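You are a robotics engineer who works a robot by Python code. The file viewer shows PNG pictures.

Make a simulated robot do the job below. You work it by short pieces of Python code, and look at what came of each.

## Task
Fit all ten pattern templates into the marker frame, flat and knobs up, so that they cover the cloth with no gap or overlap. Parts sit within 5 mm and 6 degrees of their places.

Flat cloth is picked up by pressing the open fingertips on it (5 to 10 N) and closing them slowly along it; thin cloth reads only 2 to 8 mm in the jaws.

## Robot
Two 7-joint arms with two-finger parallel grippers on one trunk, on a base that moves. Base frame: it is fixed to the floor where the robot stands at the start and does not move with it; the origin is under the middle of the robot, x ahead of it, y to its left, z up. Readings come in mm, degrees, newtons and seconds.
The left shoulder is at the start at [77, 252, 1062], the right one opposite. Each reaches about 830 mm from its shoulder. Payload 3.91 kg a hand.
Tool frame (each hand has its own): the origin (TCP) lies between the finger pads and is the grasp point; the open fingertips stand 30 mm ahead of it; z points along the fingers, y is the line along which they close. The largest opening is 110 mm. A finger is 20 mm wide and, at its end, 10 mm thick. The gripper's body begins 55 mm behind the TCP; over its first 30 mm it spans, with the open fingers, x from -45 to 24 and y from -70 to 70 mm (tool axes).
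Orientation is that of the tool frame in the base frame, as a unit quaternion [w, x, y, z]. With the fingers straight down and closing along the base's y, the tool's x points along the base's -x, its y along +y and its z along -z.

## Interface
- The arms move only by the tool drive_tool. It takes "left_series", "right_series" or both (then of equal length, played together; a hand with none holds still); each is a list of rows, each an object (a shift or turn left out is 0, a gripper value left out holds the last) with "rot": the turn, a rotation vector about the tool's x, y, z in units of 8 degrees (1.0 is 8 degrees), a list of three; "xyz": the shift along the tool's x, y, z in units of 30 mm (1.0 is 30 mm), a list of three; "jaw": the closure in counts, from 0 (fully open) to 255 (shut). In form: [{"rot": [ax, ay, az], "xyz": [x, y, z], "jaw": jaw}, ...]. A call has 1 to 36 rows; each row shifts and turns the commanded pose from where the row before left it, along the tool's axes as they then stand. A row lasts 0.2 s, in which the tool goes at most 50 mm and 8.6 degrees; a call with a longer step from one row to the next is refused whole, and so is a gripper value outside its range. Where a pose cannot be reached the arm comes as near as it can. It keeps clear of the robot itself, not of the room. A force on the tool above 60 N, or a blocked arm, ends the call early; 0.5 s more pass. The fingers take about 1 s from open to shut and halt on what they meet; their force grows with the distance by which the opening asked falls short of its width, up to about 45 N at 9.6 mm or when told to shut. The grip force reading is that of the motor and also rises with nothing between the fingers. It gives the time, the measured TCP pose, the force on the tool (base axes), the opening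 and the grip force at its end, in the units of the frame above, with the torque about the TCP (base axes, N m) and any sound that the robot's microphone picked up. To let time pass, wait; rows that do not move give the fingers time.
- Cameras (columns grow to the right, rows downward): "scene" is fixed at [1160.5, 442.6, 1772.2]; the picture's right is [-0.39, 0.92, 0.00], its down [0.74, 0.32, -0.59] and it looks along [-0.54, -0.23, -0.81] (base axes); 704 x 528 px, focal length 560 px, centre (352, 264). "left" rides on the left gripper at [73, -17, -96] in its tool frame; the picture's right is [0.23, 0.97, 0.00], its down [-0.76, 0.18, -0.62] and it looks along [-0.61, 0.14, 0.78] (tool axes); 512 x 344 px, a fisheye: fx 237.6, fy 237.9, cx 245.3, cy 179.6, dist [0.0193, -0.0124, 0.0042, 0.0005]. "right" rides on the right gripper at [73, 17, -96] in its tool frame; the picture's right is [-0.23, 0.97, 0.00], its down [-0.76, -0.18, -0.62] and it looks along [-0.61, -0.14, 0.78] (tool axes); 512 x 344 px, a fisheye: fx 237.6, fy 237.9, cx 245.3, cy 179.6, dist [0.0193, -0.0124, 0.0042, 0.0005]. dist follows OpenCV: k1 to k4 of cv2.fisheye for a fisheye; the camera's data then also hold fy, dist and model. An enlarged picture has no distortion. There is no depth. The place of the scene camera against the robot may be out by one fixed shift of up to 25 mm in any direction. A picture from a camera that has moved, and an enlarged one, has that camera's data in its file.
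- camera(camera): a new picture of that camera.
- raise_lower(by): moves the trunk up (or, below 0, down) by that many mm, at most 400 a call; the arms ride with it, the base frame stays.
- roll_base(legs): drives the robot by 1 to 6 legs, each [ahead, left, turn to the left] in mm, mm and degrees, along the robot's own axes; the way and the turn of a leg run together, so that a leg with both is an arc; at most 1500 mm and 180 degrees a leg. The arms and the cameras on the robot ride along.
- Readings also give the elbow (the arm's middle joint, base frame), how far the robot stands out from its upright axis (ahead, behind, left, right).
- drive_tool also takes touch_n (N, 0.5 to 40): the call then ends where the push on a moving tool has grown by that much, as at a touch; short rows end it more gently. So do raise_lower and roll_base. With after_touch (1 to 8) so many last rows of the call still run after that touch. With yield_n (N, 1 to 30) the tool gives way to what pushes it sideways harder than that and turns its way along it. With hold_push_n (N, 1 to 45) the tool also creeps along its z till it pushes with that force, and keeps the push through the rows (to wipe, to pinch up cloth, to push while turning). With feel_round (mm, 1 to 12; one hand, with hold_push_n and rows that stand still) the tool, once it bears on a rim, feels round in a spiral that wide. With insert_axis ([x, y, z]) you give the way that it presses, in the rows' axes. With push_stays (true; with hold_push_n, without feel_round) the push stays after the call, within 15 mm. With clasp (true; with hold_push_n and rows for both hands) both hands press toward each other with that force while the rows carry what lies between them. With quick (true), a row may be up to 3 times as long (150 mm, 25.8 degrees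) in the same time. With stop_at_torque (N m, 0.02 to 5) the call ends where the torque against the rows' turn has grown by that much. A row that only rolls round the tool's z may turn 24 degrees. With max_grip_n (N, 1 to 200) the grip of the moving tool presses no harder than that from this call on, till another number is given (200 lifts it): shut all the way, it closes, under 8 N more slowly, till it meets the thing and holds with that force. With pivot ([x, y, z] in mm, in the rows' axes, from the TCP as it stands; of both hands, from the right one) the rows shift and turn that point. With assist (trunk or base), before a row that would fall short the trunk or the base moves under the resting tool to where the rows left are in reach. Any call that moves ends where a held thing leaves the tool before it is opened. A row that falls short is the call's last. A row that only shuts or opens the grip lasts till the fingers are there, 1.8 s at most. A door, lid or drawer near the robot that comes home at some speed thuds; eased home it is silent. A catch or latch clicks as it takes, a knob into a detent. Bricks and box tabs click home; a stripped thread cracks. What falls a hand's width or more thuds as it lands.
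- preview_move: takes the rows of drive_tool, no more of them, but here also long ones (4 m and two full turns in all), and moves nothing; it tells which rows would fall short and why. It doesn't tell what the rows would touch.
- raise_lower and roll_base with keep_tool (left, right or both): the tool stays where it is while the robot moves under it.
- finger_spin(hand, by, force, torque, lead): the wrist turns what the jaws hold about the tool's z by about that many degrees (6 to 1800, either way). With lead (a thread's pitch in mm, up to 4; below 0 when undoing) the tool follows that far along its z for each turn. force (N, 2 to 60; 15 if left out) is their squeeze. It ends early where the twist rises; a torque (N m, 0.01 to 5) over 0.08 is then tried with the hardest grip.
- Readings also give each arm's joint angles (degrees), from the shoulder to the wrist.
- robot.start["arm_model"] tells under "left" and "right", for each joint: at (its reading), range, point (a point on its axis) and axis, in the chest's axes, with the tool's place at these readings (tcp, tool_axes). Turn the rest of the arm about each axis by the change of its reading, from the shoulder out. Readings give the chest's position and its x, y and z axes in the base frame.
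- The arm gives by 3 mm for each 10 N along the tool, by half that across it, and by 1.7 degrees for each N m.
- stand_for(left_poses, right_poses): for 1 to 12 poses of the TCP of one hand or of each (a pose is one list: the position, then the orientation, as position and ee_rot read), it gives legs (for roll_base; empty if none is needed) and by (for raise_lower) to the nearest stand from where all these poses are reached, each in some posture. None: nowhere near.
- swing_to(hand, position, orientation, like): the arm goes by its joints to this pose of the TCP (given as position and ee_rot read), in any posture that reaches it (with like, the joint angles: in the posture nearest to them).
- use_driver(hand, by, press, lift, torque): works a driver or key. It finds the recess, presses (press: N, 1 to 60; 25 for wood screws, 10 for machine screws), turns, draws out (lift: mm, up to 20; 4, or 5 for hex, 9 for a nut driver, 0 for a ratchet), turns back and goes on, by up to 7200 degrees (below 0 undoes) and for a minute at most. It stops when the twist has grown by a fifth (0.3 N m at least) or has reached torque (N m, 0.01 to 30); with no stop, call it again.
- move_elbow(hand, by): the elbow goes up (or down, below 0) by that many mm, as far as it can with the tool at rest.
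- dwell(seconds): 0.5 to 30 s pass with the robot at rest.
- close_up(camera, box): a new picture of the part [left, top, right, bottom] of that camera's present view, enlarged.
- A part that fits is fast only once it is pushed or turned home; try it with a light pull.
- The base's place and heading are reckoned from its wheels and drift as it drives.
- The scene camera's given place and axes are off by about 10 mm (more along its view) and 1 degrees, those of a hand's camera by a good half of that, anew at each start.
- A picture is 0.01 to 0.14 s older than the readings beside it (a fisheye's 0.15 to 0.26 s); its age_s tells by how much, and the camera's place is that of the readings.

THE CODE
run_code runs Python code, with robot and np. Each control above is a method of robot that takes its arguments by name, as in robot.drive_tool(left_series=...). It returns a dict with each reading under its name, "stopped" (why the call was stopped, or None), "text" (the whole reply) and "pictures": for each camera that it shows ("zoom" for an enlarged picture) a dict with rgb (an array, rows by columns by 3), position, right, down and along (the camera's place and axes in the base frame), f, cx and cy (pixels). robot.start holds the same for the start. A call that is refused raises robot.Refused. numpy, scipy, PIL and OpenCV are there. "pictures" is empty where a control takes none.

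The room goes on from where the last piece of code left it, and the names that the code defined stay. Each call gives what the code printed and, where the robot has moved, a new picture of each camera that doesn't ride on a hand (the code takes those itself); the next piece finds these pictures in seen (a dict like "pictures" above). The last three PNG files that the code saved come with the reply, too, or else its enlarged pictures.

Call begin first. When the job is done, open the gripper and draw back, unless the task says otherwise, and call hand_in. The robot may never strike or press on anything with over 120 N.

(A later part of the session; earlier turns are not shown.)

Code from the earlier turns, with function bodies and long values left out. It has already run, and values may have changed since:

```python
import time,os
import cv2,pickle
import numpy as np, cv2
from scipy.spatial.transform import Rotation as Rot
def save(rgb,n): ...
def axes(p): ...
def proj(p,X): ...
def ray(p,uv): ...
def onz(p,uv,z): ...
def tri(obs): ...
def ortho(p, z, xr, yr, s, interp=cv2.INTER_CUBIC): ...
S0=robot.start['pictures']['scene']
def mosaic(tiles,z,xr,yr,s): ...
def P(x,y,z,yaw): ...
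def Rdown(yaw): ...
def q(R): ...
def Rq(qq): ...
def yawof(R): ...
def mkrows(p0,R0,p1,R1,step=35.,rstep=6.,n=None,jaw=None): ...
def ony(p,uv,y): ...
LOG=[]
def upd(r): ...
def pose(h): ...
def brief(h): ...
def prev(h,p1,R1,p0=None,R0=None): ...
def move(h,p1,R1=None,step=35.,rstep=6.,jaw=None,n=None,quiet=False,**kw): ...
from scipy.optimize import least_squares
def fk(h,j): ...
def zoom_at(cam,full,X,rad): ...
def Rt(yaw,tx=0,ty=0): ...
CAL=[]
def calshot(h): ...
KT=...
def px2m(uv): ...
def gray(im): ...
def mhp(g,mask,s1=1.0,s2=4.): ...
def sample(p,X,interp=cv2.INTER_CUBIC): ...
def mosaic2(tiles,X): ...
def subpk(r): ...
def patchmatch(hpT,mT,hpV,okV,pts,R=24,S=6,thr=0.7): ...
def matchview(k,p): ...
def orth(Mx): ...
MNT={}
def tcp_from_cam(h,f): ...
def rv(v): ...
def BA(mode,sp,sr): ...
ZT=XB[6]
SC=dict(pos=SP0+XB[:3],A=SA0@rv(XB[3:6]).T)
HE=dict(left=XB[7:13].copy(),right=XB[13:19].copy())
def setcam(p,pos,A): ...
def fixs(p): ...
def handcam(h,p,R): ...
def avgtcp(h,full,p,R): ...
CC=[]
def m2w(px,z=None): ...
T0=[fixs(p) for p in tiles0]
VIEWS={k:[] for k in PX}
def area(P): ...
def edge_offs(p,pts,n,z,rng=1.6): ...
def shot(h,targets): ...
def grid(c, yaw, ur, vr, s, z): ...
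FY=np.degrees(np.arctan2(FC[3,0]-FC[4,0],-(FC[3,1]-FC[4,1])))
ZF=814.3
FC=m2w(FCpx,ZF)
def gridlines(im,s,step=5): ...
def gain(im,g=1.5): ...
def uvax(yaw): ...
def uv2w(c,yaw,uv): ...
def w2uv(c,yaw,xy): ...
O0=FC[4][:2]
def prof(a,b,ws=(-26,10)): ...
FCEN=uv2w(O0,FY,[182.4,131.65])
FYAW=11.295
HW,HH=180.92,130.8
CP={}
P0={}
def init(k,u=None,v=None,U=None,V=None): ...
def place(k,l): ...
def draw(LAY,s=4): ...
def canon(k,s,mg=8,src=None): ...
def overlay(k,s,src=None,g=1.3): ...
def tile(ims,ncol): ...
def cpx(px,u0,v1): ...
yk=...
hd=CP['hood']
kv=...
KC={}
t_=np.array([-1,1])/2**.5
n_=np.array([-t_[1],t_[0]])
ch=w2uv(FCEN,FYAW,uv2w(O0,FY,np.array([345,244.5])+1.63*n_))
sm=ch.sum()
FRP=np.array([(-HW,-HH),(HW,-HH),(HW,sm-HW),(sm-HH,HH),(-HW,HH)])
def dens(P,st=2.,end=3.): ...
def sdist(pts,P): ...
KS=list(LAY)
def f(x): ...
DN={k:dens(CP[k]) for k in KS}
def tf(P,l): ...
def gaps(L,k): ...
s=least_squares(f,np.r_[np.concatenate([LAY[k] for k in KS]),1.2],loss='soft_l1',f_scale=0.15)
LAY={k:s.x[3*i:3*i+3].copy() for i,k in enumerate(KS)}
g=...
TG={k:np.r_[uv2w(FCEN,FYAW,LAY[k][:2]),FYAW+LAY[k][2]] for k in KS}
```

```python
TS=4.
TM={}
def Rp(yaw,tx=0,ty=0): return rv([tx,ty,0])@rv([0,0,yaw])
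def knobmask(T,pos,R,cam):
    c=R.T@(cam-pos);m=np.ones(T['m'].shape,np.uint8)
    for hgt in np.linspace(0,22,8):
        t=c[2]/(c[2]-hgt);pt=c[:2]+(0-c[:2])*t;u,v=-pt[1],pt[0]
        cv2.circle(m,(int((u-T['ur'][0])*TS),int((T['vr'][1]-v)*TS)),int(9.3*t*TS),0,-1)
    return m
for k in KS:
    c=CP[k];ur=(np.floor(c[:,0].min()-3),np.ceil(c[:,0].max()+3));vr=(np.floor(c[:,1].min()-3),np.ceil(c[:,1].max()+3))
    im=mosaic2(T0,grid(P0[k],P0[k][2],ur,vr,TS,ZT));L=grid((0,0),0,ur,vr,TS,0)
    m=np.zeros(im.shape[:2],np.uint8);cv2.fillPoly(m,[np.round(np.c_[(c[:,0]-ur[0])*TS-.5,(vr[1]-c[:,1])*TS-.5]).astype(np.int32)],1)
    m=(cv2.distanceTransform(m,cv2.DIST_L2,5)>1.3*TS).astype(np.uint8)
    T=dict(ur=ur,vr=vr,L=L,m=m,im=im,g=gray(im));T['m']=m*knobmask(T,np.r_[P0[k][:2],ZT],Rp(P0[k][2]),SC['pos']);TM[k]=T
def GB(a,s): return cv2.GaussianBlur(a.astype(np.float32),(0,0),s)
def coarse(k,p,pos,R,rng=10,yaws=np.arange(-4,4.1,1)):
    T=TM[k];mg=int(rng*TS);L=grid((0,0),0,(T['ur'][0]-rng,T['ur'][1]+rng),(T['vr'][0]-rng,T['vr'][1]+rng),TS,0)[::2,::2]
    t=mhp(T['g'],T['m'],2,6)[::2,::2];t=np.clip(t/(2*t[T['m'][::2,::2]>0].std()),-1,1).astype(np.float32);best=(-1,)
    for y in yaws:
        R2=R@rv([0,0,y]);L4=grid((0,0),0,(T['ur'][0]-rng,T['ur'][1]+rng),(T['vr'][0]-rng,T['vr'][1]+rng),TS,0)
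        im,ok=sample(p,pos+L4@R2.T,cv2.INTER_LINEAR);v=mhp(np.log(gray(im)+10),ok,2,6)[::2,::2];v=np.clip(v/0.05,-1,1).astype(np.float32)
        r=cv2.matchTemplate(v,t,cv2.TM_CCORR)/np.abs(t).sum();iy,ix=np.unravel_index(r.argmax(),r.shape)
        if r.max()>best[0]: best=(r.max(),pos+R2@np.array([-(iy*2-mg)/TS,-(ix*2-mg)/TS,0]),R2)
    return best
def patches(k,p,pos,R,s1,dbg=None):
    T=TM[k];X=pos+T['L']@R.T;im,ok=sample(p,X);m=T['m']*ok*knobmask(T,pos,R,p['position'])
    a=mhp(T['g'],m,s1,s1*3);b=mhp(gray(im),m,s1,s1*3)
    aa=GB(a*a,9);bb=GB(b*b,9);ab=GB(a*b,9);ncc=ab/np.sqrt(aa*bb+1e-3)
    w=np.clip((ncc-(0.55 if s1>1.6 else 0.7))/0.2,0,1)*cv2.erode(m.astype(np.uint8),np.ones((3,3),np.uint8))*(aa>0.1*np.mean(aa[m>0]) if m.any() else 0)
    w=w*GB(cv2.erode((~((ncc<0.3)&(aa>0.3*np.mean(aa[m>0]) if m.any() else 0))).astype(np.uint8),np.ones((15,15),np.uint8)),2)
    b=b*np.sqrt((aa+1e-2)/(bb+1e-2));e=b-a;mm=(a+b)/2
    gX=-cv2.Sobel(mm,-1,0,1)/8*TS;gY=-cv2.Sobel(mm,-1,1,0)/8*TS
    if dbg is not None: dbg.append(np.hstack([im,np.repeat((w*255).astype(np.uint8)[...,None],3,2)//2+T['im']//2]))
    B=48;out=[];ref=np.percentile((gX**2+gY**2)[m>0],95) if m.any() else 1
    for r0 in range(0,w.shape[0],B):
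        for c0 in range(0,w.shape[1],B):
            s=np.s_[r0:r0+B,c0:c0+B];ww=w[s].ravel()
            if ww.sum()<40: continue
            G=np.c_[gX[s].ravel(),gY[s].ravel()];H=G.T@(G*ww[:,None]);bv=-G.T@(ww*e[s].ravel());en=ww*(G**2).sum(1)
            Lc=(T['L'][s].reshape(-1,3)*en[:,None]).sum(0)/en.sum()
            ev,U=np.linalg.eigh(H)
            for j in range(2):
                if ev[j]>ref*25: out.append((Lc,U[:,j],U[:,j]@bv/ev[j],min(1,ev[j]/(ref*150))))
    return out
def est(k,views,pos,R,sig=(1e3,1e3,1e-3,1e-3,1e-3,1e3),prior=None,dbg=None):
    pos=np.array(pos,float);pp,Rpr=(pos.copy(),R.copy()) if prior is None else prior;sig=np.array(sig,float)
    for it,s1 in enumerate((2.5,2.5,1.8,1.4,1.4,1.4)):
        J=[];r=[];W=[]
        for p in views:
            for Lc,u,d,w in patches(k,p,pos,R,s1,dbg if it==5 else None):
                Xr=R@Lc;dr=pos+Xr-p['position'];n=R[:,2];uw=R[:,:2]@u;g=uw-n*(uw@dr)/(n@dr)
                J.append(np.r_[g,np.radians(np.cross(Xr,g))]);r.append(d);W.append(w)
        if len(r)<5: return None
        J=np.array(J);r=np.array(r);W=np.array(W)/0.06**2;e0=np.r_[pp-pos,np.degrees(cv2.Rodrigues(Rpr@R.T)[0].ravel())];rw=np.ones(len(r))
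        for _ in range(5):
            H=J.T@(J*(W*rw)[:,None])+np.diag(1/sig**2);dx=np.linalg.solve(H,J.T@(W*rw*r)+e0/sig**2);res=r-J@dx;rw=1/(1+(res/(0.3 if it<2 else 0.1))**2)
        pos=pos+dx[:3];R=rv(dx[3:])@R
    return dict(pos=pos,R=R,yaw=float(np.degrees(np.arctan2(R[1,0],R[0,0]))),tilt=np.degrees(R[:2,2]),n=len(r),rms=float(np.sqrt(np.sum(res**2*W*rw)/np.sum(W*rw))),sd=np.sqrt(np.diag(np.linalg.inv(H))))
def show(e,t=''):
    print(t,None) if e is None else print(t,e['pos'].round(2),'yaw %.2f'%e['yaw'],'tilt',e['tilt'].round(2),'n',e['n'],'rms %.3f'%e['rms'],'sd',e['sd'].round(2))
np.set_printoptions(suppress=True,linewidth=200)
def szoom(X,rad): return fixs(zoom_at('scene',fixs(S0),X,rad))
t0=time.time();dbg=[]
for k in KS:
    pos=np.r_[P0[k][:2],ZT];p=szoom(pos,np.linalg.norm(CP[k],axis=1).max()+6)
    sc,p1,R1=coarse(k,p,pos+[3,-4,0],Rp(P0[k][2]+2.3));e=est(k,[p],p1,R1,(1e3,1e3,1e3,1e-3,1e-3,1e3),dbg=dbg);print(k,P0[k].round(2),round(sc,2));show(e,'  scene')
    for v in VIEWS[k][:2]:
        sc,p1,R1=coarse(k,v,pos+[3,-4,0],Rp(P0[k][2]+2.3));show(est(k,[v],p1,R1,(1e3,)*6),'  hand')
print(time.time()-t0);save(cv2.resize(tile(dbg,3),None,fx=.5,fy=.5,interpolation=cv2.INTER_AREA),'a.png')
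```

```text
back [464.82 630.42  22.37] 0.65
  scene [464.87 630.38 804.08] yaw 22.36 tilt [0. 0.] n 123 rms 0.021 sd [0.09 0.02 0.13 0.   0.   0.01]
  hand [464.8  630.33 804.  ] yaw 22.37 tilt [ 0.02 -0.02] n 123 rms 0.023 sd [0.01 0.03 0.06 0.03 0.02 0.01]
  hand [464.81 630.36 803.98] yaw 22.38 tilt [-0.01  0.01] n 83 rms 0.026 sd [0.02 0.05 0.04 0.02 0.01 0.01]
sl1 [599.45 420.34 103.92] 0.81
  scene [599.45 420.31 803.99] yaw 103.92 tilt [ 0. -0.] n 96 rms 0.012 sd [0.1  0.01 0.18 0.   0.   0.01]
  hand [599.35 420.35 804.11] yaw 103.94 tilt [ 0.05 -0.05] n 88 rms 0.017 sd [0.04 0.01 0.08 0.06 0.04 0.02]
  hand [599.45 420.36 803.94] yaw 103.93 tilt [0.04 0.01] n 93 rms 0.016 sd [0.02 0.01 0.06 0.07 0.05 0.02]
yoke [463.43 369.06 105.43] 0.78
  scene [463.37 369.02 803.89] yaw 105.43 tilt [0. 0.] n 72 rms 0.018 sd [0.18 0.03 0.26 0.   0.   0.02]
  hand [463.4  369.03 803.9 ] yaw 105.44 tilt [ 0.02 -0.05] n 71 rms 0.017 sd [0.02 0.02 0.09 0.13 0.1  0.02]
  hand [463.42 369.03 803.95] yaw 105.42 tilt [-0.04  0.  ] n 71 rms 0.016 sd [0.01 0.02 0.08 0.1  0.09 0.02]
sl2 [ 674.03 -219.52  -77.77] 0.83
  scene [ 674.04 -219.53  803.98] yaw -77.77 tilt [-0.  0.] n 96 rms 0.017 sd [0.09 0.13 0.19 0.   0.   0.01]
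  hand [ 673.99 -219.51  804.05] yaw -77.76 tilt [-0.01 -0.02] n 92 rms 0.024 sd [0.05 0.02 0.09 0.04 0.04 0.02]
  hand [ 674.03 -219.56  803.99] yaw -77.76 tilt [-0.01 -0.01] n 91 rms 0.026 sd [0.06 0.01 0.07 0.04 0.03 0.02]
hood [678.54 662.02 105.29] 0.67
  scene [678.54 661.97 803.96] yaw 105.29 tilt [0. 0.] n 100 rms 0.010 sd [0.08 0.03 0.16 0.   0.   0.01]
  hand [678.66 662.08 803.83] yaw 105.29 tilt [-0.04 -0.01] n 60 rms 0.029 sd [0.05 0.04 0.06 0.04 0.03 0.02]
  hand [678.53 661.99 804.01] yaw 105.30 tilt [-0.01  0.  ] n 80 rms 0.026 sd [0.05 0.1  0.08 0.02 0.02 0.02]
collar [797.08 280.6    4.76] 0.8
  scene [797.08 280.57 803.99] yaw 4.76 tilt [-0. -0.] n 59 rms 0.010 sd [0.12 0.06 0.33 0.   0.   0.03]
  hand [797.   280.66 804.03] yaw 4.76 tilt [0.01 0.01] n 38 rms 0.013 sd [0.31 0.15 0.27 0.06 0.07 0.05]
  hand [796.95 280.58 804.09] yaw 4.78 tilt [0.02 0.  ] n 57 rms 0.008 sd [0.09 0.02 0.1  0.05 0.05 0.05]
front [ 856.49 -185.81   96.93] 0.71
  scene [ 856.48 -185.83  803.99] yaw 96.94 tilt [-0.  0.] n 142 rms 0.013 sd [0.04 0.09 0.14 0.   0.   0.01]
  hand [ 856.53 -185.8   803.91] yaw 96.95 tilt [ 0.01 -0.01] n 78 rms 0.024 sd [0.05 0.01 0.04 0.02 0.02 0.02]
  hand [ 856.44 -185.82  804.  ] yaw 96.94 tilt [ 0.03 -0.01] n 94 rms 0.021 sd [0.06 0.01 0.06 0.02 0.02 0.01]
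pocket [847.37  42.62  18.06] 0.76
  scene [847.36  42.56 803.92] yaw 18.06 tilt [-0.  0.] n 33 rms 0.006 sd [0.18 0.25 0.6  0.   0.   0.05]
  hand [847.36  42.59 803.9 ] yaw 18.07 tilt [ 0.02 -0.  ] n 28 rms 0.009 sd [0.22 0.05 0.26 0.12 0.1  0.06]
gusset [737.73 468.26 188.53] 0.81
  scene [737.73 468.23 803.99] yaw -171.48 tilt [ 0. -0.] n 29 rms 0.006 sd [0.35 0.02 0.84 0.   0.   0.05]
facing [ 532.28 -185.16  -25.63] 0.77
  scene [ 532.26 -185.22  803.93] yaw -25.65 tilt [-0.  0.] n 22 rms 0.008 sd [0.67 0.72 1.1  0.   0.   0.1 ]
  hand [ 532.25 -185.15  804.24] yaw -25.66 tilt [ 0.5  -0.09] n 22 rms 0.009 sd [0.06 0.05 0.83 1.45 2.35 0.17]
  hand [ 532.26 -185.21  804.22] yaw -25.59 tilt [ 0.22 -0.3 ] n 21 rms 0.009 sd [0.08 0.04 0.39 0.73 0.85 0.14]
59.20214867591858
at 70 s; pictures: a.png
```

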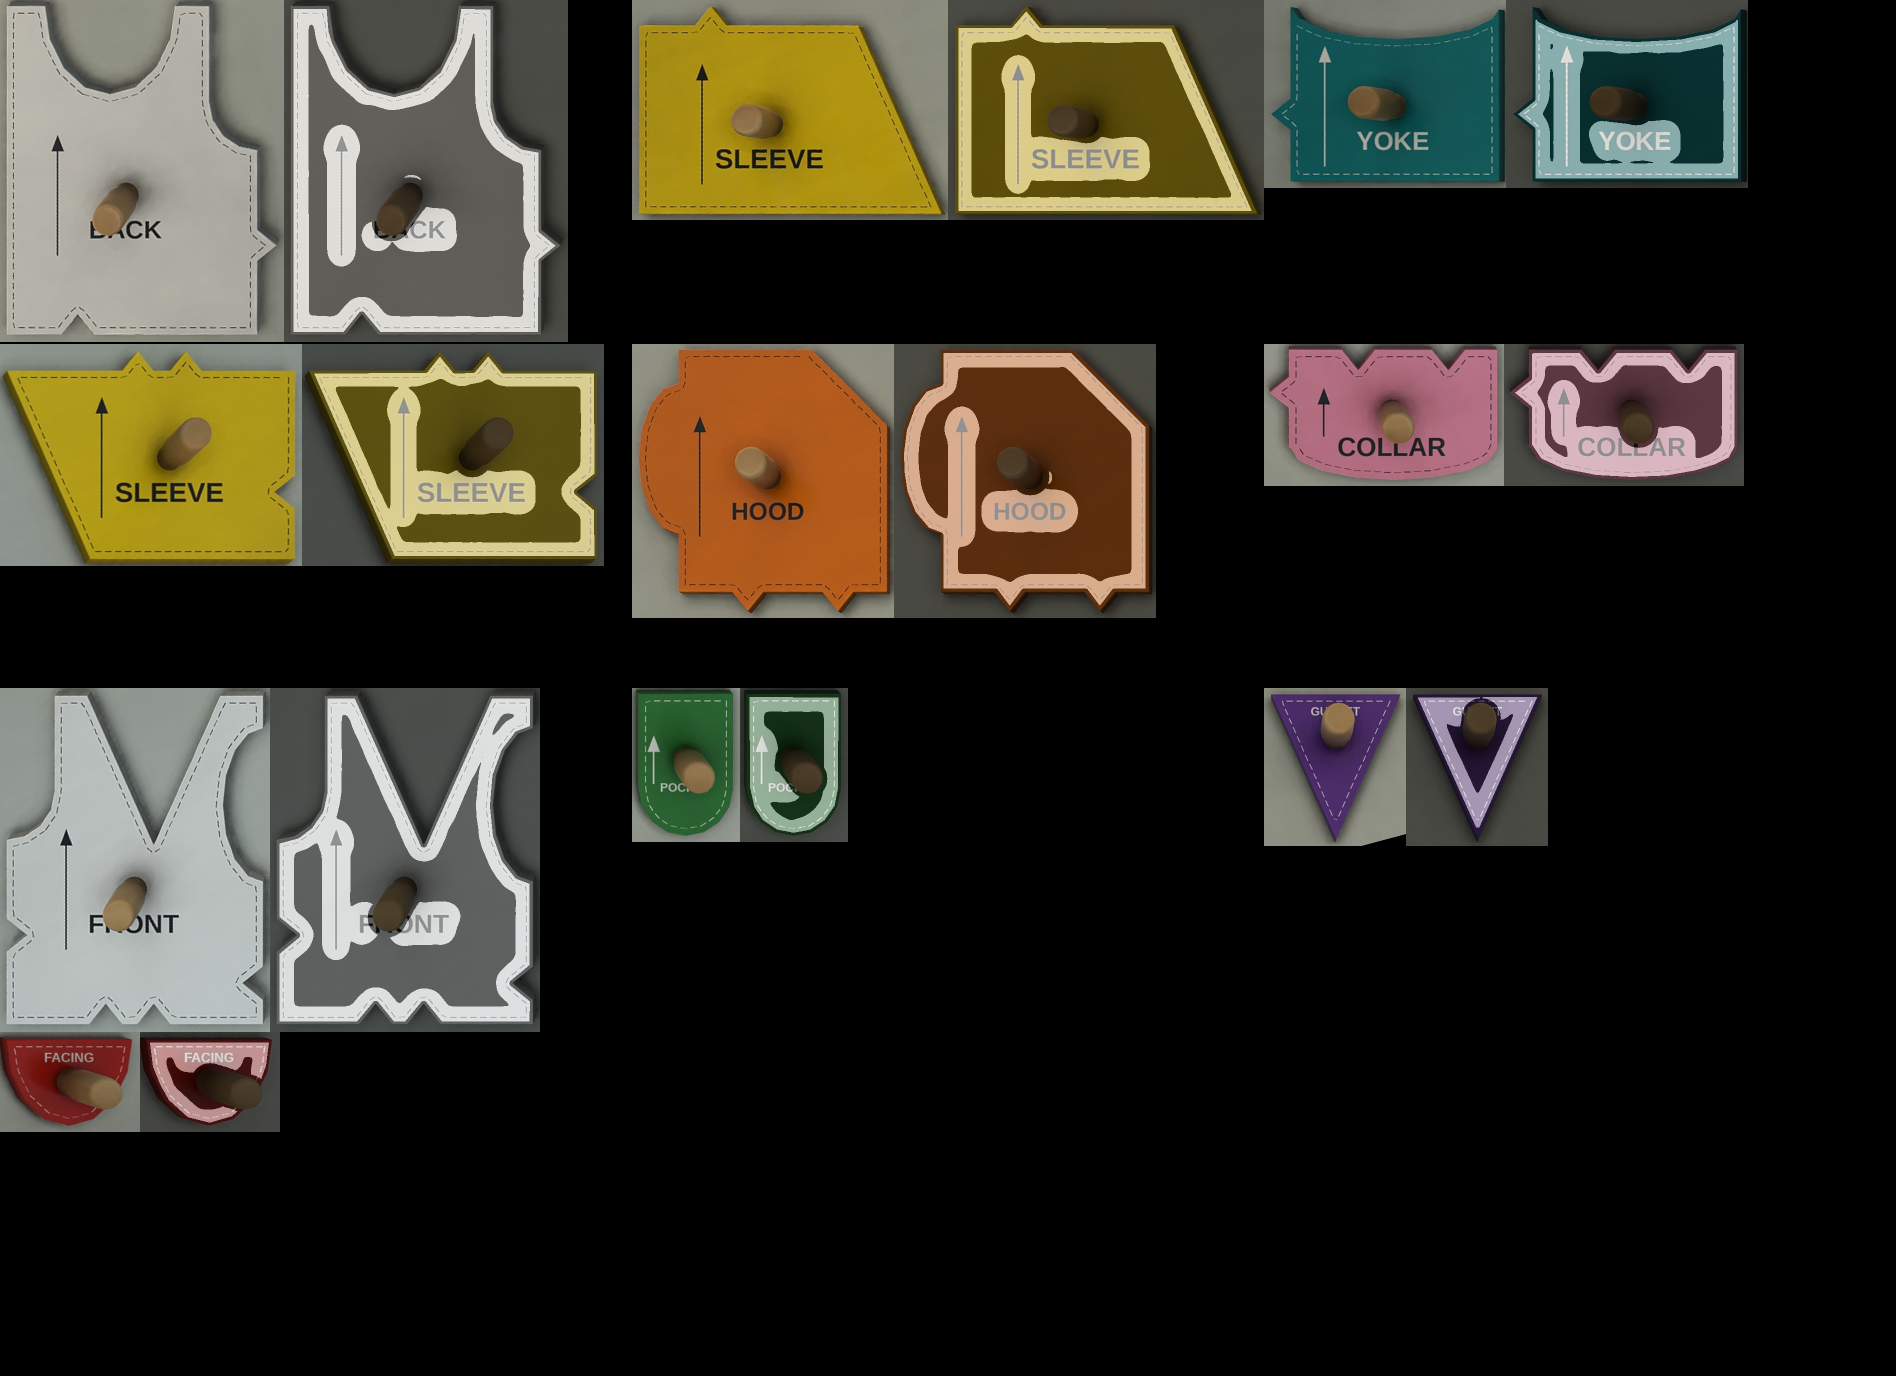

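```python
pickle.dump(dict(CP=CP,P0=P0,TG=TG,LAY=LAY,TM=TM,SC=SC,HE=HE,MNT=MNT,FCEN=FCEN,FRP=FRP,ZT=ZT),open('model.pkl','wb'))
def step(h,d=(0,0,0),dyaw=0,n=1,jaw=None,drot=None,hold=0,quiet=False,**kw):
    # relative move of the commanded pose, in base axes
    p0,R0=pose(h);R1=Rot.from_rotvec(np.radians([0,0,dyaw] if drot is None else drot))*R0
    rows=mkrows(p0,R0,p0+np.array(d,float),R1,n=n,jaw=jaw)+[{} for _ in range(hold)]
    r=upd(robot.drive_tool(**{h+'_series':rows},**kw))
    if not quiet: brief(h)
    return r
move('left',[640,535,900],Rt(10),jaw=181)
move('left',[640,535,842],Rt(10),step=15)
r=step('left',(0,0,-18),n=18,touch_n=2);print(r['text'])
r=upd(robot.dwell(seconds=0.6));brief('left')
full=robot.camera(camera='left')['pictures']['left'];print(tcp_from_cam('left',full)[0])
save(szoom([640,535,815],50)['rgb'],'a.png');save(cv2.resize(full['rgb'],None,fx=2,fy=2),'b.png')
TZ=[szoom([640,535,805],40),full,pose('left')]
step('left',(0,0,60),n=4)
```

```text
left [641.  534.5 898.8] yaw 9.98 tilt [-0.11 -0.01] F [0.7, -0.4, -0.5] gap 31.8 0.1 J [116.1, 49.1, -78.0, 81.7, 85.2, -97.2, 30.8] base [130.2, 78.8, 11.0] stop None
left [640.2 536.2 843.8] yaw 9.98 tilt [-0.12  0.1 ] F [0.1, 0.2, 0.0] gap 31.8 0.1 J [111.4, 49.3, -78.4, 81.9, 82.6, -92.5, 30.5] base [130.2, 78.8, 11.0] stop None
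left [640.6 535.4 829.4] yaw 9.98 tilt [-0.12  0.1 ] F [-0.7, 0.4, 0.8] gap 31.6 0.1 J [110.0, 49.2, -78.5, 81.7, 81.8, -91.2, 30.5] base [130.2, 78.8, 11.0] stop stopped in row 16 (left hand): the force on the tool changed by as much as was asked; the commanded pose now lies on the row's line, as far along as the tool got
t: 77.1
left_position: [640.6, 535.4, 829.4]
left_ee_rot: [-0.001, -0.087, 0.996, 0.001]
left_wrist_force: [-0.7, 0.4, 0.8]
left_ft_torque: [-0.01, -0.04, 0.0]
left_finger_gap: 31.6
left_grasp_force: 0.1
left_joint angles: [110.0, 49.2, -78.5, 81.7, 81.8, -91.2, 30.5]
left_elbow: [342.6, 614.9, 1020.0]
right_position: [542.4, -232.7, 1000.8]
right_ee_rot: [0.0, -0.087, 0.996, 0.001]
right_wrist_force: [0.0, -0.2, 0.4]
right_ft_torque: [0.01, 0.0, -0.01]
right_finger_gap: 109.8
right_grasp_force: 0.2
right_joint angles: [123.4, 84.7, -65.2, 130.0, 107.5, -109.5, 49.4]
right_elbow: [370.1, -466.6, 1076.0]
left joints allow a turn about the tool's z of: [200.0, -140.0]
trunk travel left (down, up): [-326.0, 188.0]
robot x, y, heading: [130.2, 78.8, 11.0]
stands out: [640.0, 311.0, 556.0, 650.0]
chest position: [188.5, 91.4, 1073.2]
chest axes: [[0.8307, 0.1619, -0.5327], [-0.1912, 0.9815, 0.0], [0.5228, 0.1019, 0.8463]]
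stopped in row 16 (left hand): the force on the tool changed by as much as was asked; the commanded pose now lies on the row's line, as far along as the tool got
left [640.6 535.3 829.4] yaw 9.98 tilt [-0.12  0.1 ] F [-0.1, 0.9, -0.6] gap 31.9 0.1 J [110.0, 49.2, -78.5, 81.7, 81.8, -91.2, 30.5] base [130.2, 78.8, 11.0] stop None
[639.9697595  536.35200904 829.21765602]
left [639.2 535.3 891.1] yaw 9.98 tilt [0. 0.] F [0.0, -0.1, 0.0] gap 31.9 0.1 J [114.9, 49.3, -75.5, 82.4, 84.0, -98.2, 31.0] base [130.2, 78.7, 11.0] stop None
at 79 s; pictures: scene, a.png, b.png
```

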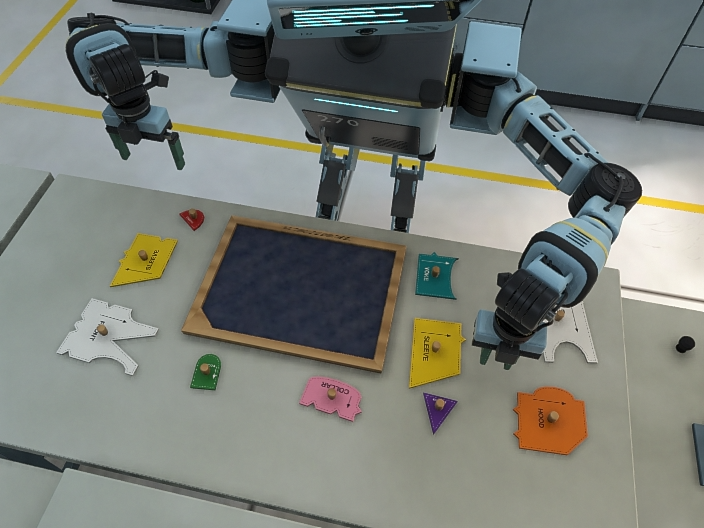

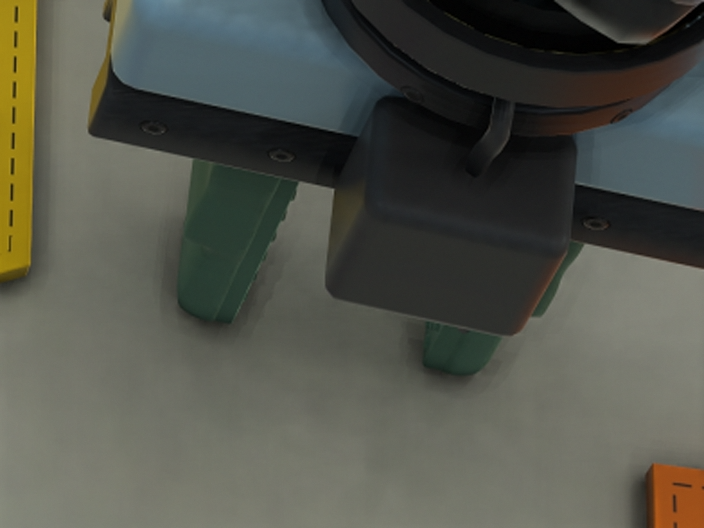

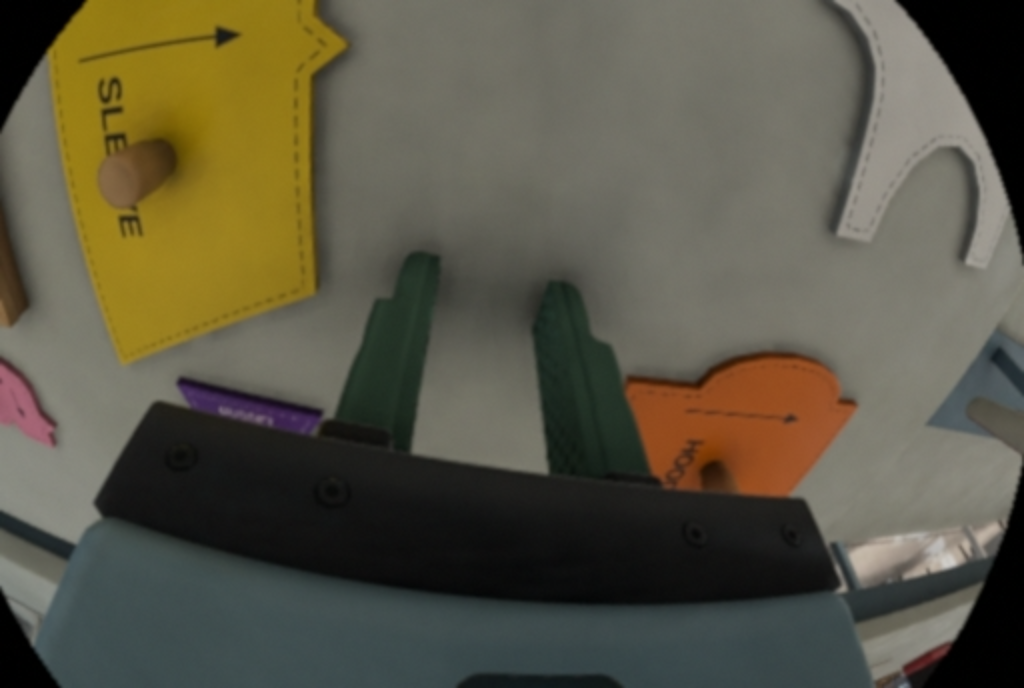

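```python
for l in LOG[-6:]: print(l['t'],l['left_position'],l['left_wrist_force'],l['stopped'],[k for k in l if 'sound' in k.lower() or 'hear' in k.lower()], [x for x in l['text'].split('\n') if ':' not in x])
move('left',[440,480,980],Rt(10))
FLAT=(1e3,1e3,1e-3,1e-3,1e-3,1e3)
CUR={k:np.r_[P0[k][:2],ZT,P0[k][2]] for k in KS}
def rad(k): return np.linalg.norm(CP[k],axis=1).max()
def locate(k,g=None,rng=6,yaws=(-2,-1,0,1,2),sig=FLAT):
    g=CUR[k] if g is None else np.array(g,float);p=szoom(g[:3],rad(k)+rng*0.7)
    sc,p1,R1=coarse(k,p,g[:3],Rp(g[3]),rng,yaws);e=est(k,[p],p1,R1,sig)
    if e is not None: e['score']=sc;e['pic']=p
    return e
for k in KS:
    e=locate(k,[628,422,ZT,104],20,np.arange(-8,9,1.)) if k=='sl1' else locate(k)
    if e is not None: print(k,round(e['score'],2),(e['pos']-CUR[k][:3]).round(2),round((e['yaw']-CUR[k][3]+180)%360-180,2));CUR[k]=np.r_[e['pos'],e['yaw']]
    else: print(k,None)
def framecheck():
    out=[]
    for c in(FC[4],FC[3],FC[0],FC[2]):
        X=grid(c,FYAW,(-22,22),(-22,22),4,ZF);a=gray(mosaic2(T0,X));b=gray(sample(szoom(c,60),grid(c,FYAW,(-28,28),(-28,28),4,ZF))[0])
        s=subpk(cv2.matchTemplate(mhp(b,b*0+1,1.5,6),mhp(a,a*0+1,1.5,6),cv2.TM_CCOEFF_NORMED));out.append(None if s is None else (((s[0]-24)/4).round(2).tolist(),round(float(s[1]),2)))
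    print('frame',out)
framecheck()
```

```text
70.5 [432.0, 479.0, 1000.3] [0.3, -0.4, 0.6] None [] []
72.3 [641.0, 534.5, 898.8] [0.7, -0.4, -0.5] None [] []
73.4 [640.2, 536.2, 843.8] [0.1, 0.2, 0.0] None [] []
77.1 [640.6, 535.4, 829.4] [-0.7, 0.4, 0.8] stopped in row 16 (left hand): the force on the tool changed by as much as was asked; the commanded pose now lies on the row's line, as far along as the tool got [] []
77.7 [640.6, 535.3, 829.4] [-0.1, 0.9, -0.6] None [] []
78.8 [639.2, 535.3, 891.1] [0.0, -0.1, 0.0] None [] []
left [440.3 479.8 978. ] yaw 9.98 tilt [0.1  0.12] F [0.5, 0.2, 1.0] gap 31.9 0.1 J [118.9, 72.9, -65.3, 128.5, 103.0, -107.5, 56.2] base [130.2, 78.7, 11.0] stop None
back 0.77 [-0.01 -0.04  0.  ] -0.0
sl1 0.79 [29.98  5.13  0.  ] 1.91
yoke 0.83 [-0.   -0.02 -0.  ] 0.0
sl2 0.85 [ 0.01 -0.04  0.  ] 0.0
hood 0.72 [-0.   -0.03  0.  ] -0.0
collar 0.86 [ 0.01 -0.04 -0.  ] 0.0
front 0.8 [-0.02 -0.02  0.  ] 0.0
pocket 0.8 [ 0.   -0.04 -0.  ] 0.0
gusset 0.84 [-0.01 -0.03  0.  ] -0.0
facing 0.81 [-0.   -0.04 -0.  ] -0.02
frame [([0.0, 0.01], 0.94), ([0.17, 0.01], 0.9), ([0.02, 0.02], 0.98), ([0.08, -0.05], 0.96)]
at 81 s; pictures: scene, 241_zoom.png, 242_zoom.png, 243_zoom.png
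```

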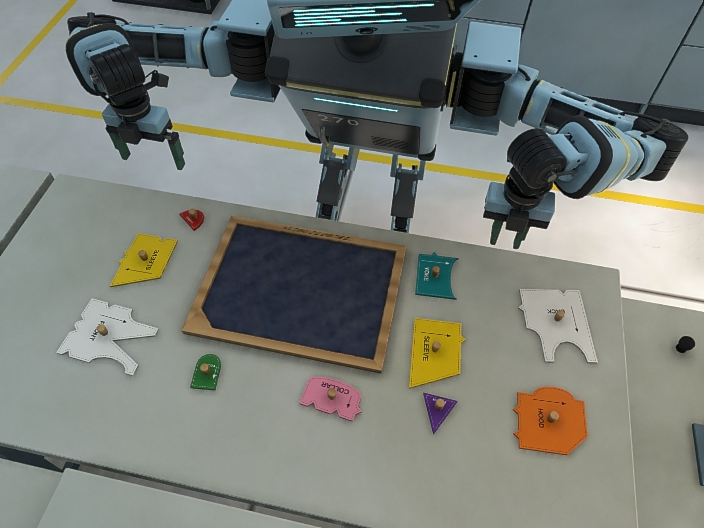

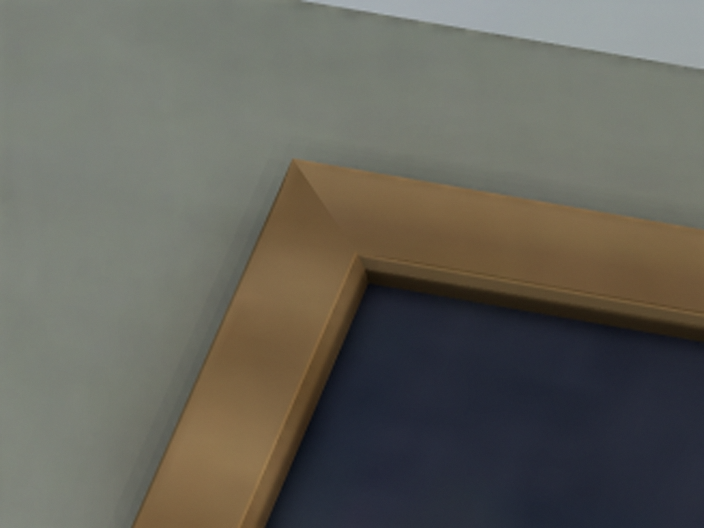

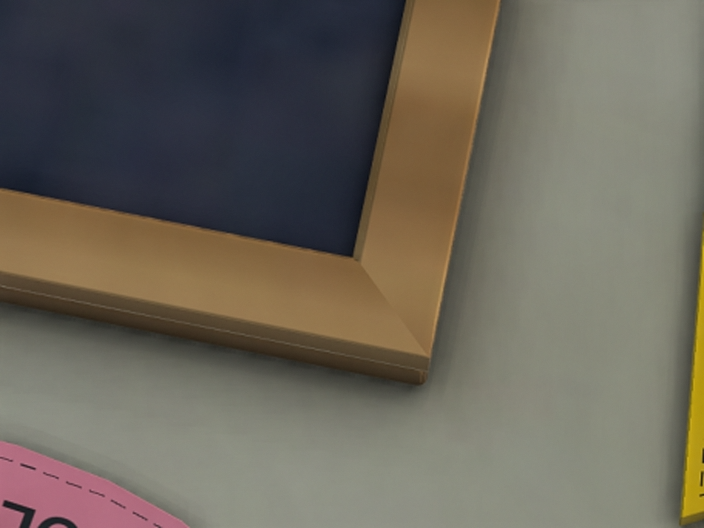

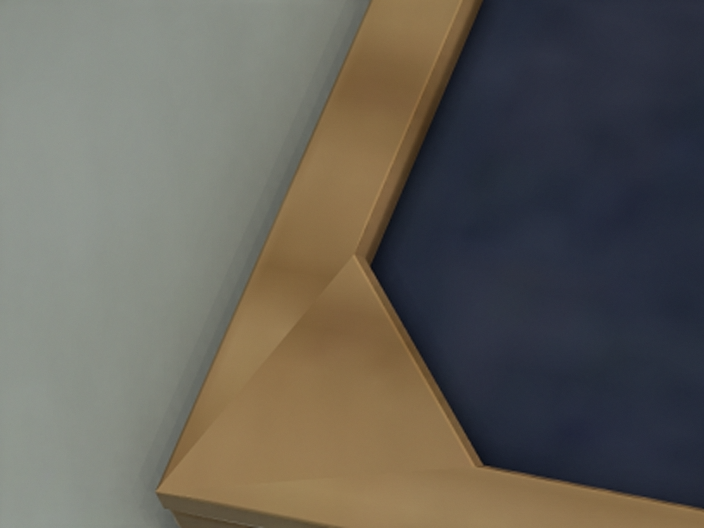

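```python
def toolpic(h,X,r_):
    full=robot.camera(camera=h)['pictures'][h];p,R=pose(h);pa,Ra=avgtcp(h,full,p,R);cp,CA=handcam(h,pa,Ra)
    return setcam(zoom_at(h,setcam(full,cp,CA),X,r_),cp,CA),pa,Ra
def handest(h,k,pos,R,rng=8,yaws=(-2,-1,0,1,2),flat=False):
    z,pa,Ra=toolpic(h,pos,min(rad(k)+4,75));sc,p1,R1=coarse(k,z,np.array(pos,float),R,rng,yaws)
    e=est(k,[z],p1,R1,(1e3,1e3,1.5,.5,.5,1e3) if not flat else (1e3,1e3,.7,.15,.15,1e3))
    if e is None: return None
    e.update(score=sc,pic=z,pa=pa,Ra=Ra,pt=Ra.T@(e['pos']-pa),Rt=Ra.T@e['R']);return e
def true_tool(e,pos,R):
    Rw=R@e['Rt'].T;return pos-Rw@e['pt'],Rw
GZ=838.
def centre(h,k,z,yaw,rng=8,do=True):
    # the piece rests on a level surface at CUR[k]; put the tool over its knob at TCP height z
    c=CUR[k];e=handest(h,k,c[:3],Rp(c[3]),rng,flat=True);pw,Rw=true_tool(e,c[:3],Rp(c[3]))
    d=np.r_[c[:2],z]-pw;dr=np.degrees(cv2.Rodrigues(Rdown(yaw).as_matrix()@Rw.T)[0].ravel())
    print(' centre: score %.2f n %d'%(e['score'],e['n']),'tool',pw.round(2),'read-true',(e['pa']-pw).round(2),'d',d.round(2),'dr',dr.round(2))
    if do: step(h,d,drot=dr,n=max(2,int(np.linalg.norm(d)/8)),hold=1)
    return e,d
def approach(h,k,yaw,jaw=181,off=(0,0,0)):
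    c=CUR[k];p,R=pose(h);t=np.r_[c[:2],900]+off
    a=prev(h,t,Rdown(yaw))
    if 'every row' not in a: raise Exception(a)
    move(h,t,Rdown(yaw),jaw=jaw);step(h,(0,0,-28),n=3,hold=1)
    e=locate(k,rng=8)
    print(' scene check',None if e is None else (round(e['score'],2),e['n'],(e['pos']-c[:3]).round(2)))
    return e
h='left';k='sl1'
e=approach(h,k,95);e2,d=centre(h,k,868,95)
save(e['pic']['rgb'] if e else S0['rgb'],'a.png');save(e2['pic']['rgb'],'b.png')
```

```text
left [630.5 426.5 901.2] yaw 95.27 tilt [-0.09  0.24] F [0.5, 1.1, 0.0] gap 31.9 0.1 J [116.9, 42.7, -77.6, 93.4, 86.5, -99.3, 134.2] base [130.2, 78.8, 11.0] stop None
left [629.3 425.8 873.7] yaw 95.11 tilt [-0.18  0.32] F [-0.1, -1.0, -0.2] gap 31.9 0.2 J [113.9, 42.9, -78.3, 93.8, 84.2, -96.6, 134.1] base [130.2, 78.8, 11.0] stop None
 scene check (np.float32(0.58), 74, array([-0.01, -0.03,  0.  ]))
 centre: score 0.64 n 77 tool [629.73 425.23 872.38] read-true [-0.6   0.57  0.86] d [-0.31  0.24 -4.38] dr [-0.21 -0.04 -0.15]
left [628.7 427.5 867.1] yaw 94.78 tilt [ 0.17 -0.16] F [-0.3, 0.7, -0.4] gap 31.9 0.0 J [113.3, 43.4, -78.2, 94.0, 84.0, -95.8, 133.3] base [130.2, 78.8, 11.0] stop None
at 86 s; pictures: scene, a.png, b.png
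```

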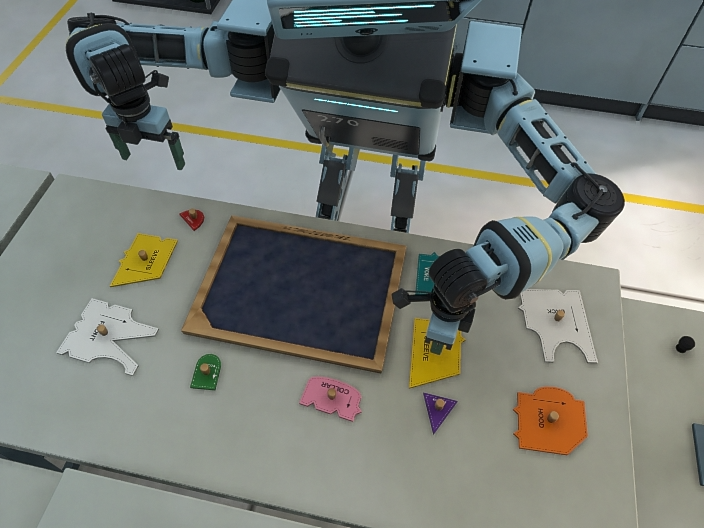

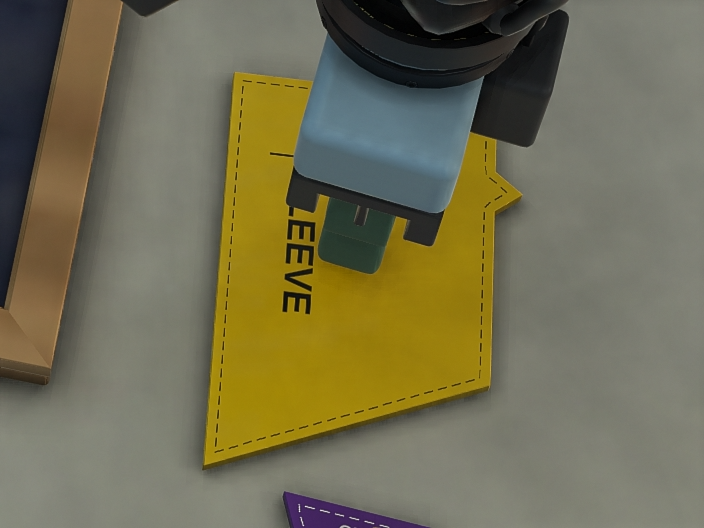

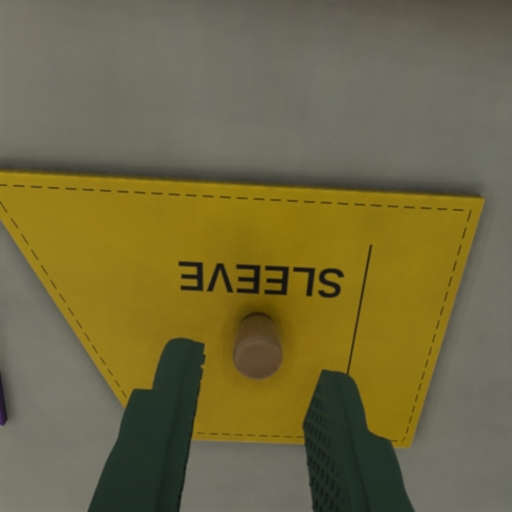

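```python
step(h,(0,0,-30),n=6,hold=1,touch_n=5)
e2,d=centre(h,k,GZ,95)
e3,d=centre(h,k,GZ,95,do=False)
r=upd(robot.drive_tool(left_series=[{'jaw':205},{'jaw':212},{'jaw':220},{'jaw':255},{},{},{}],max_grip_n=25));brief(h)
e=locate(k,rng=4);show(e);print(CUR[k])
e4=handest(h,k,e['pos'],e['R'],4,flat=True);show(e4);print(e4['pt'])
save(e3['pic']['rgb'],'a.png');save(e4['pic']['rgb'],'b.png')
```

```text
left [630.4 427.4 837.3] yaw 94.62 tilt [ 0.09 -0.24] F [-0.3, -0.2, 0.7] gap 31.9 0.0 J [111.0, 43.3, -80.4, 93.3, 82.2, -92.1, 132.9] base [130.2, 78.8, 11.0] stop None
 centre: score 0.63 n 77 tool [629.53 426.68 837.93] read-true [ 0.44  0.98 -0.56] d [-0.11 -1.22  0.07] dr [0.25 0.12 0.35]
left [630.1 425.  838.2] yaw 95.19 tilt [0.07 0.25] F [-0.4, -0.3, -0.3] gap 31.9 0.0 J [111.2, 42.9, -80.6, 93.5, 82.0, -92.6, 133.8] base [130.2, 78.7, 11.0] stop None
 centre: score 0.66 n 77 tool [629.58 424.96 838.15] read-true [-0.02  0.19 -0.17] d [-0.15  0.5  -0.15] dr [-0.22 -0.01 -0.16]
left [630.1 425.1 838.2] yaw 95.11 tilt [-0.01  0.32] F [0.0, -0.8, -0.6] gap 15.0 22.0 J [111.2, 42.9, -80.5, 93.5, 82.0, -92.6, 133.8] base [130.2, 78.8, 11.0] stop None
 [629.54 425.44 803.96] yaw 105.89 tilt [0. 0.] n 63 rms 0.020 sd [0.02 0.01 0.   0.   0.   0.02]
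[629.42366648 425.46509754 803.96245558 105.82857989]
 [629.65 425.53 803.86] yaw 105.88 tilt [-0.   -0.02] n 77 rms 0.014 sd [0.02 0.02 0.03 0.04 0.03 0.02]
[-0.10869202 -0.11318461 34.12290927]
at 90 s; pictures: scene, a.png, b.png
```

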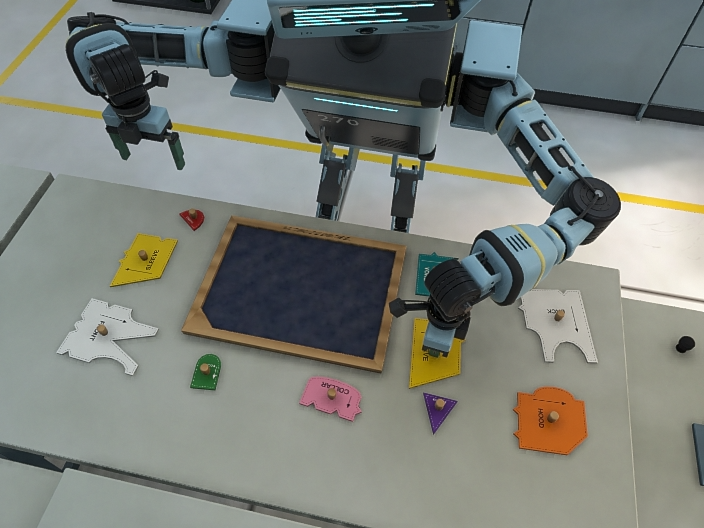

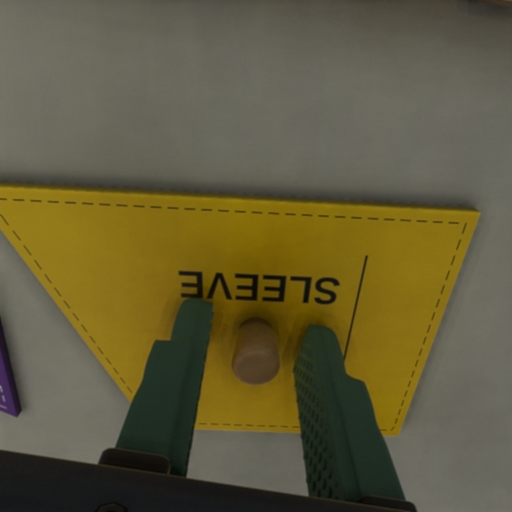

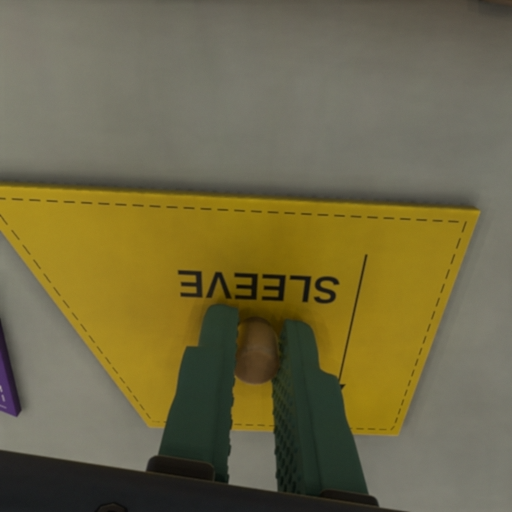

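```python
INH={h:(e4['pt'],e4['Rt'])}
ZC=812.2   # top of a piece that lies on the cloth (to be checked)
def pred(h):
    p,R=pose(h);R=R.as_matrix();return p+R@INH[h][0],R@INH[h][1]
def held(h,k,hand=True,zk=None,quiet=False):
    pos,R=pred(h);eh=None
    if hand:
        eh=handest(h,k,pos,R,3,(-1.5,0,1.5))
        if eh is not None:
            if not quiet: print('  in-hand',eh['pt'].round(2),'change',(eh['pt']-INH[h][0]).round(2),np.degrees(cv2.Rodrigues(eh['Rt']@INH[h][1].T)[0].ravel()).round(2),'n',eh['n'])
            INH[h]=(eh['pt'],eh['Rt']);pos,R=eh['pos'],eh['R']
    else:
        full=robot.camera(camera=h)['pictures'][h];pa,Ra=avgtcp(h,full,*pose(h));pos,R=pa+Ra@INH[h][0],Ra@INH[h][1]
    pos=pos+OFF
    if zk is not None: pos[2]=zk
    p=szoom(pos,rad(k)+8);sc,p1,R1=coarse(k,p,pos,R,4,(-1,0,1))
    e=est(k,[p],p1,R1,(1e3,1e3,0.5 if zk is None else 0.02,0.08,0.08,1e3),prior=(pos,R))
    if e is None: print('  scene lost');return None
    e.update(pic=p,eh=eh,dp=e['pos']-pos,score=sc)
    t=TG[k];e['err']=np.r_[w2uv(t,FYAW,e['pos']),e['pos'][2]-ZC,(e['yaw']-t[2]+180)%360-180]
    if not quiet: print('  held err u,v,z,yaw',e['err'].round(2),'tilt',e['tilt'].round(2),'n',e['n'],'rms %.3f'%e['rms'],'sdz %.2f'%e['sd'][2],'scene-hand',e['dp'].round(2),'sc %.2f'%sc)
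    return e
OFF=np.zeros(3)
def goal(k,dz,du=0,dv=0): t=TG[k];return np.r_[uv2w(t,FYAW,[du,dv]),ZC+dz],Rp(t[2])
def correct(h,pos,R,gp,gR,n=None,gain=1.,**kw):
    # move the held piece from (pos,R) to (gp,gR)
    dR=gR@R.T;drv=np.degrees(cv2.Rodrigues(dR)[0].ravel())*gain;tp=pos-(R@INH[h][1].T)@INH[h][0]
    d=(pos+(gp-pos)*gain)+rv(drv)@(tp-pos)-tp
    if n is None: n=int(max(2,np.ceil(np.linalg.norm(d)/20),np.ceil(np.linalg.norm(drv)/5)))
    kw.setdefault('hold',1)
    return step(h,d,drot=drv,n=n,**kw)
def prevpiece(h,gp,gR):
    Rt_=gR@INH[h][1].T;return prev(h,gp-Rt_@INH[h][0],Rot.from_matrix(Rt_))
step(h,(0,0,58),n=6,hold=1)
e=held(h,k);gp,gR=goal(k,50);print(prevpiece(h,gp,gR))
correct(h,e['pos'],e['R'],gp,gR)
e=held(h,k)
save(e['pic']['rgb'],'a.png');save(e['eh']['pic']['rgb'],'b.png')
```

```text
left [630.  425.7 896.7] yaw 95.11 tilt [-0.09  0.24] F [-0.1, -0.2, 0.0] gap 15.0 21.7 J [115.8, 42.8, -77.2, 93.7, 85.7, -99.0, 134.2] base [130.2, 78.7, 11.0] stop None
  in-hand [-0.11 -0.13 34.1 ] change [-0.   -0.01 -0.02] [-0.   -0.01  0.01] n 77
  held err u,v,z,yaw [-180.28  165.02   50.16   94.58] tilt [ 0.   -0.02] n 67 rms 0.019 sdz 0.24 scene-hand [-0.81  0.13 -0.13] sc 0.42
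every row is in reach
left [504.2 215.3 896.5] yaw 0.46 tilt [ 0.12 -0.11] F [-0.2, -0.5, -0.8] gap 15.0 21.8 J [116.4, 25.0, -80.0, 120.5, 89.1, -99.1, 84.3] base [130.2, 78.8, 11.0] stop None
  in-hand [-0.12 -0.1  34.14] change [-0.01  0.03  0.04] [-0.01  0.01 -0.  ] n 79
  held err u,v,z,yaw [ 2.    0.5  48.7  -0.15] tilt [0.12 0.12] n 83 rms 0.023 sdz 0.20 scene-hand [-0.32  0.01 -0.36] sc 0.47
at 96 s; pictures: scene, a.png, b.png
```

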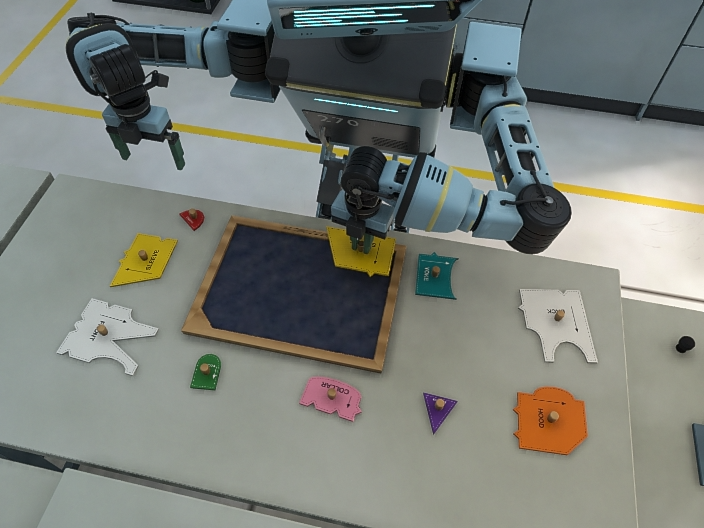

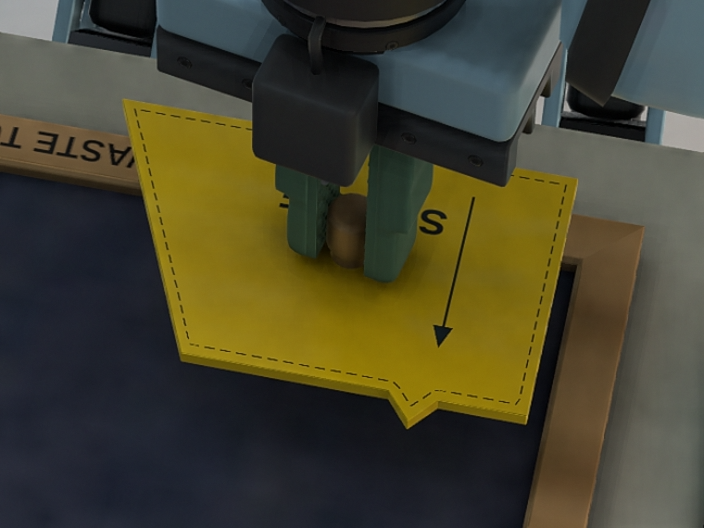

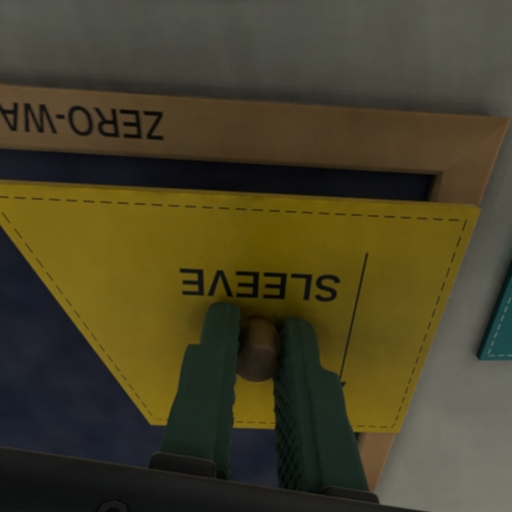

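```python
correct(h,e['pos'],e['R'],*goal(k,10,3,3),n=4);e=held(h,k,False)
for i in range(4):
    correct(h,e['pos'],e['R'],*goal(k,10,3,3));e=held(h,k,False)
save(e['pic']['rgb'],'a.png')
```

```text
left [507.8 214.7 857. ] yaw 0.57 tilt [ 0.   -0.11] F [-0.3, 0.7, -1.1] gap 15.0 21.8 J [112.5, 25.3, -83.2, 119.9, 83.6, -96.5, 83.2] base [130.2, 78.8, 11.0] stop None
  held err u,v,z,yaw [2.55 3.7  9.68 0.01] tilt [0.14 0.12] n 81 rms 0.023 sdz 0.21 scene-hand [-0.39  0.12 -0.77] sc 0.46
left [505.1 215.2 858.8] yaw 0.57 tilt [0.69 0.12] F [0.2, -0.6, -1.2] gap 15.0 21.4 J [112.7, 25.4, -83.2, 120.5, 83.3, -96.7, 83.7] base [130.2, 78.8, 11.0] stop None
  held err u,v,z,yaw [ 1.92  2.76 10.98 -0.05] tilt [-0.33 -0.05] n 83 rms 0.023 sdz 0.21 scene-hand [ 0.54 -0.15 -0.52] sc 0.47
left [507.1 214.8 857.2] yaw 1.15 tilt [0.11 0.  ] F [-0.2, 0.6, -0.5] gap 15.0 21.3 J [112.5, 25.2, -83.2, 119.9, 83.6, -96.6, 83.8] base [130.2, 78.8, 11.0] stop None
  held err u,v,z,yaw [3.03 3.04 9.69 0.46] tilt [0.12 0.06] n 82 rms 0.024 sdz 0.21 scene-hand [-0.74 -0.1  -0.95] sc 0.48
left [505.  213.  856.5] yaw 0.57 tilt [ 0.12 -0.11] F [0.1, -0.2, -1.5] gap 15.0 21.1 J [112.5, 25.2, -83.1, 120.1, 83.7, -96.6, 83.5] base [130.2, 78.8, 11.0] stop None
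  held err u,v,z,yaw [ 3.33  1.97 10.35 -0.02] tilt [0.16 0.12] n 83 rms 0.023 sdz 0.21 scene-hand [ 0.45 -0.35  0.13] sc 0.48
left [505.9 214.7 856.8] yaw 0.58 tilt [0.46 0.58] F [0.2, -0.2, -0.9] gap 15.0 22.0 J [112.7, 24.8, -83.4, 119.9, 83.4, -97.1, 83.7] base [130.2, 78.8, 11.0] stop None
  held err u,v,z,yaw [ 3.14  3.06 10.07 -0.03] tilt [-0.12 -0.58] n 81 rms 0.021 sdz 0.21 scene-hand [-0.07 -0.96 -0.37] sc 0.48
at 100 s; pictures: scene, a.png
```

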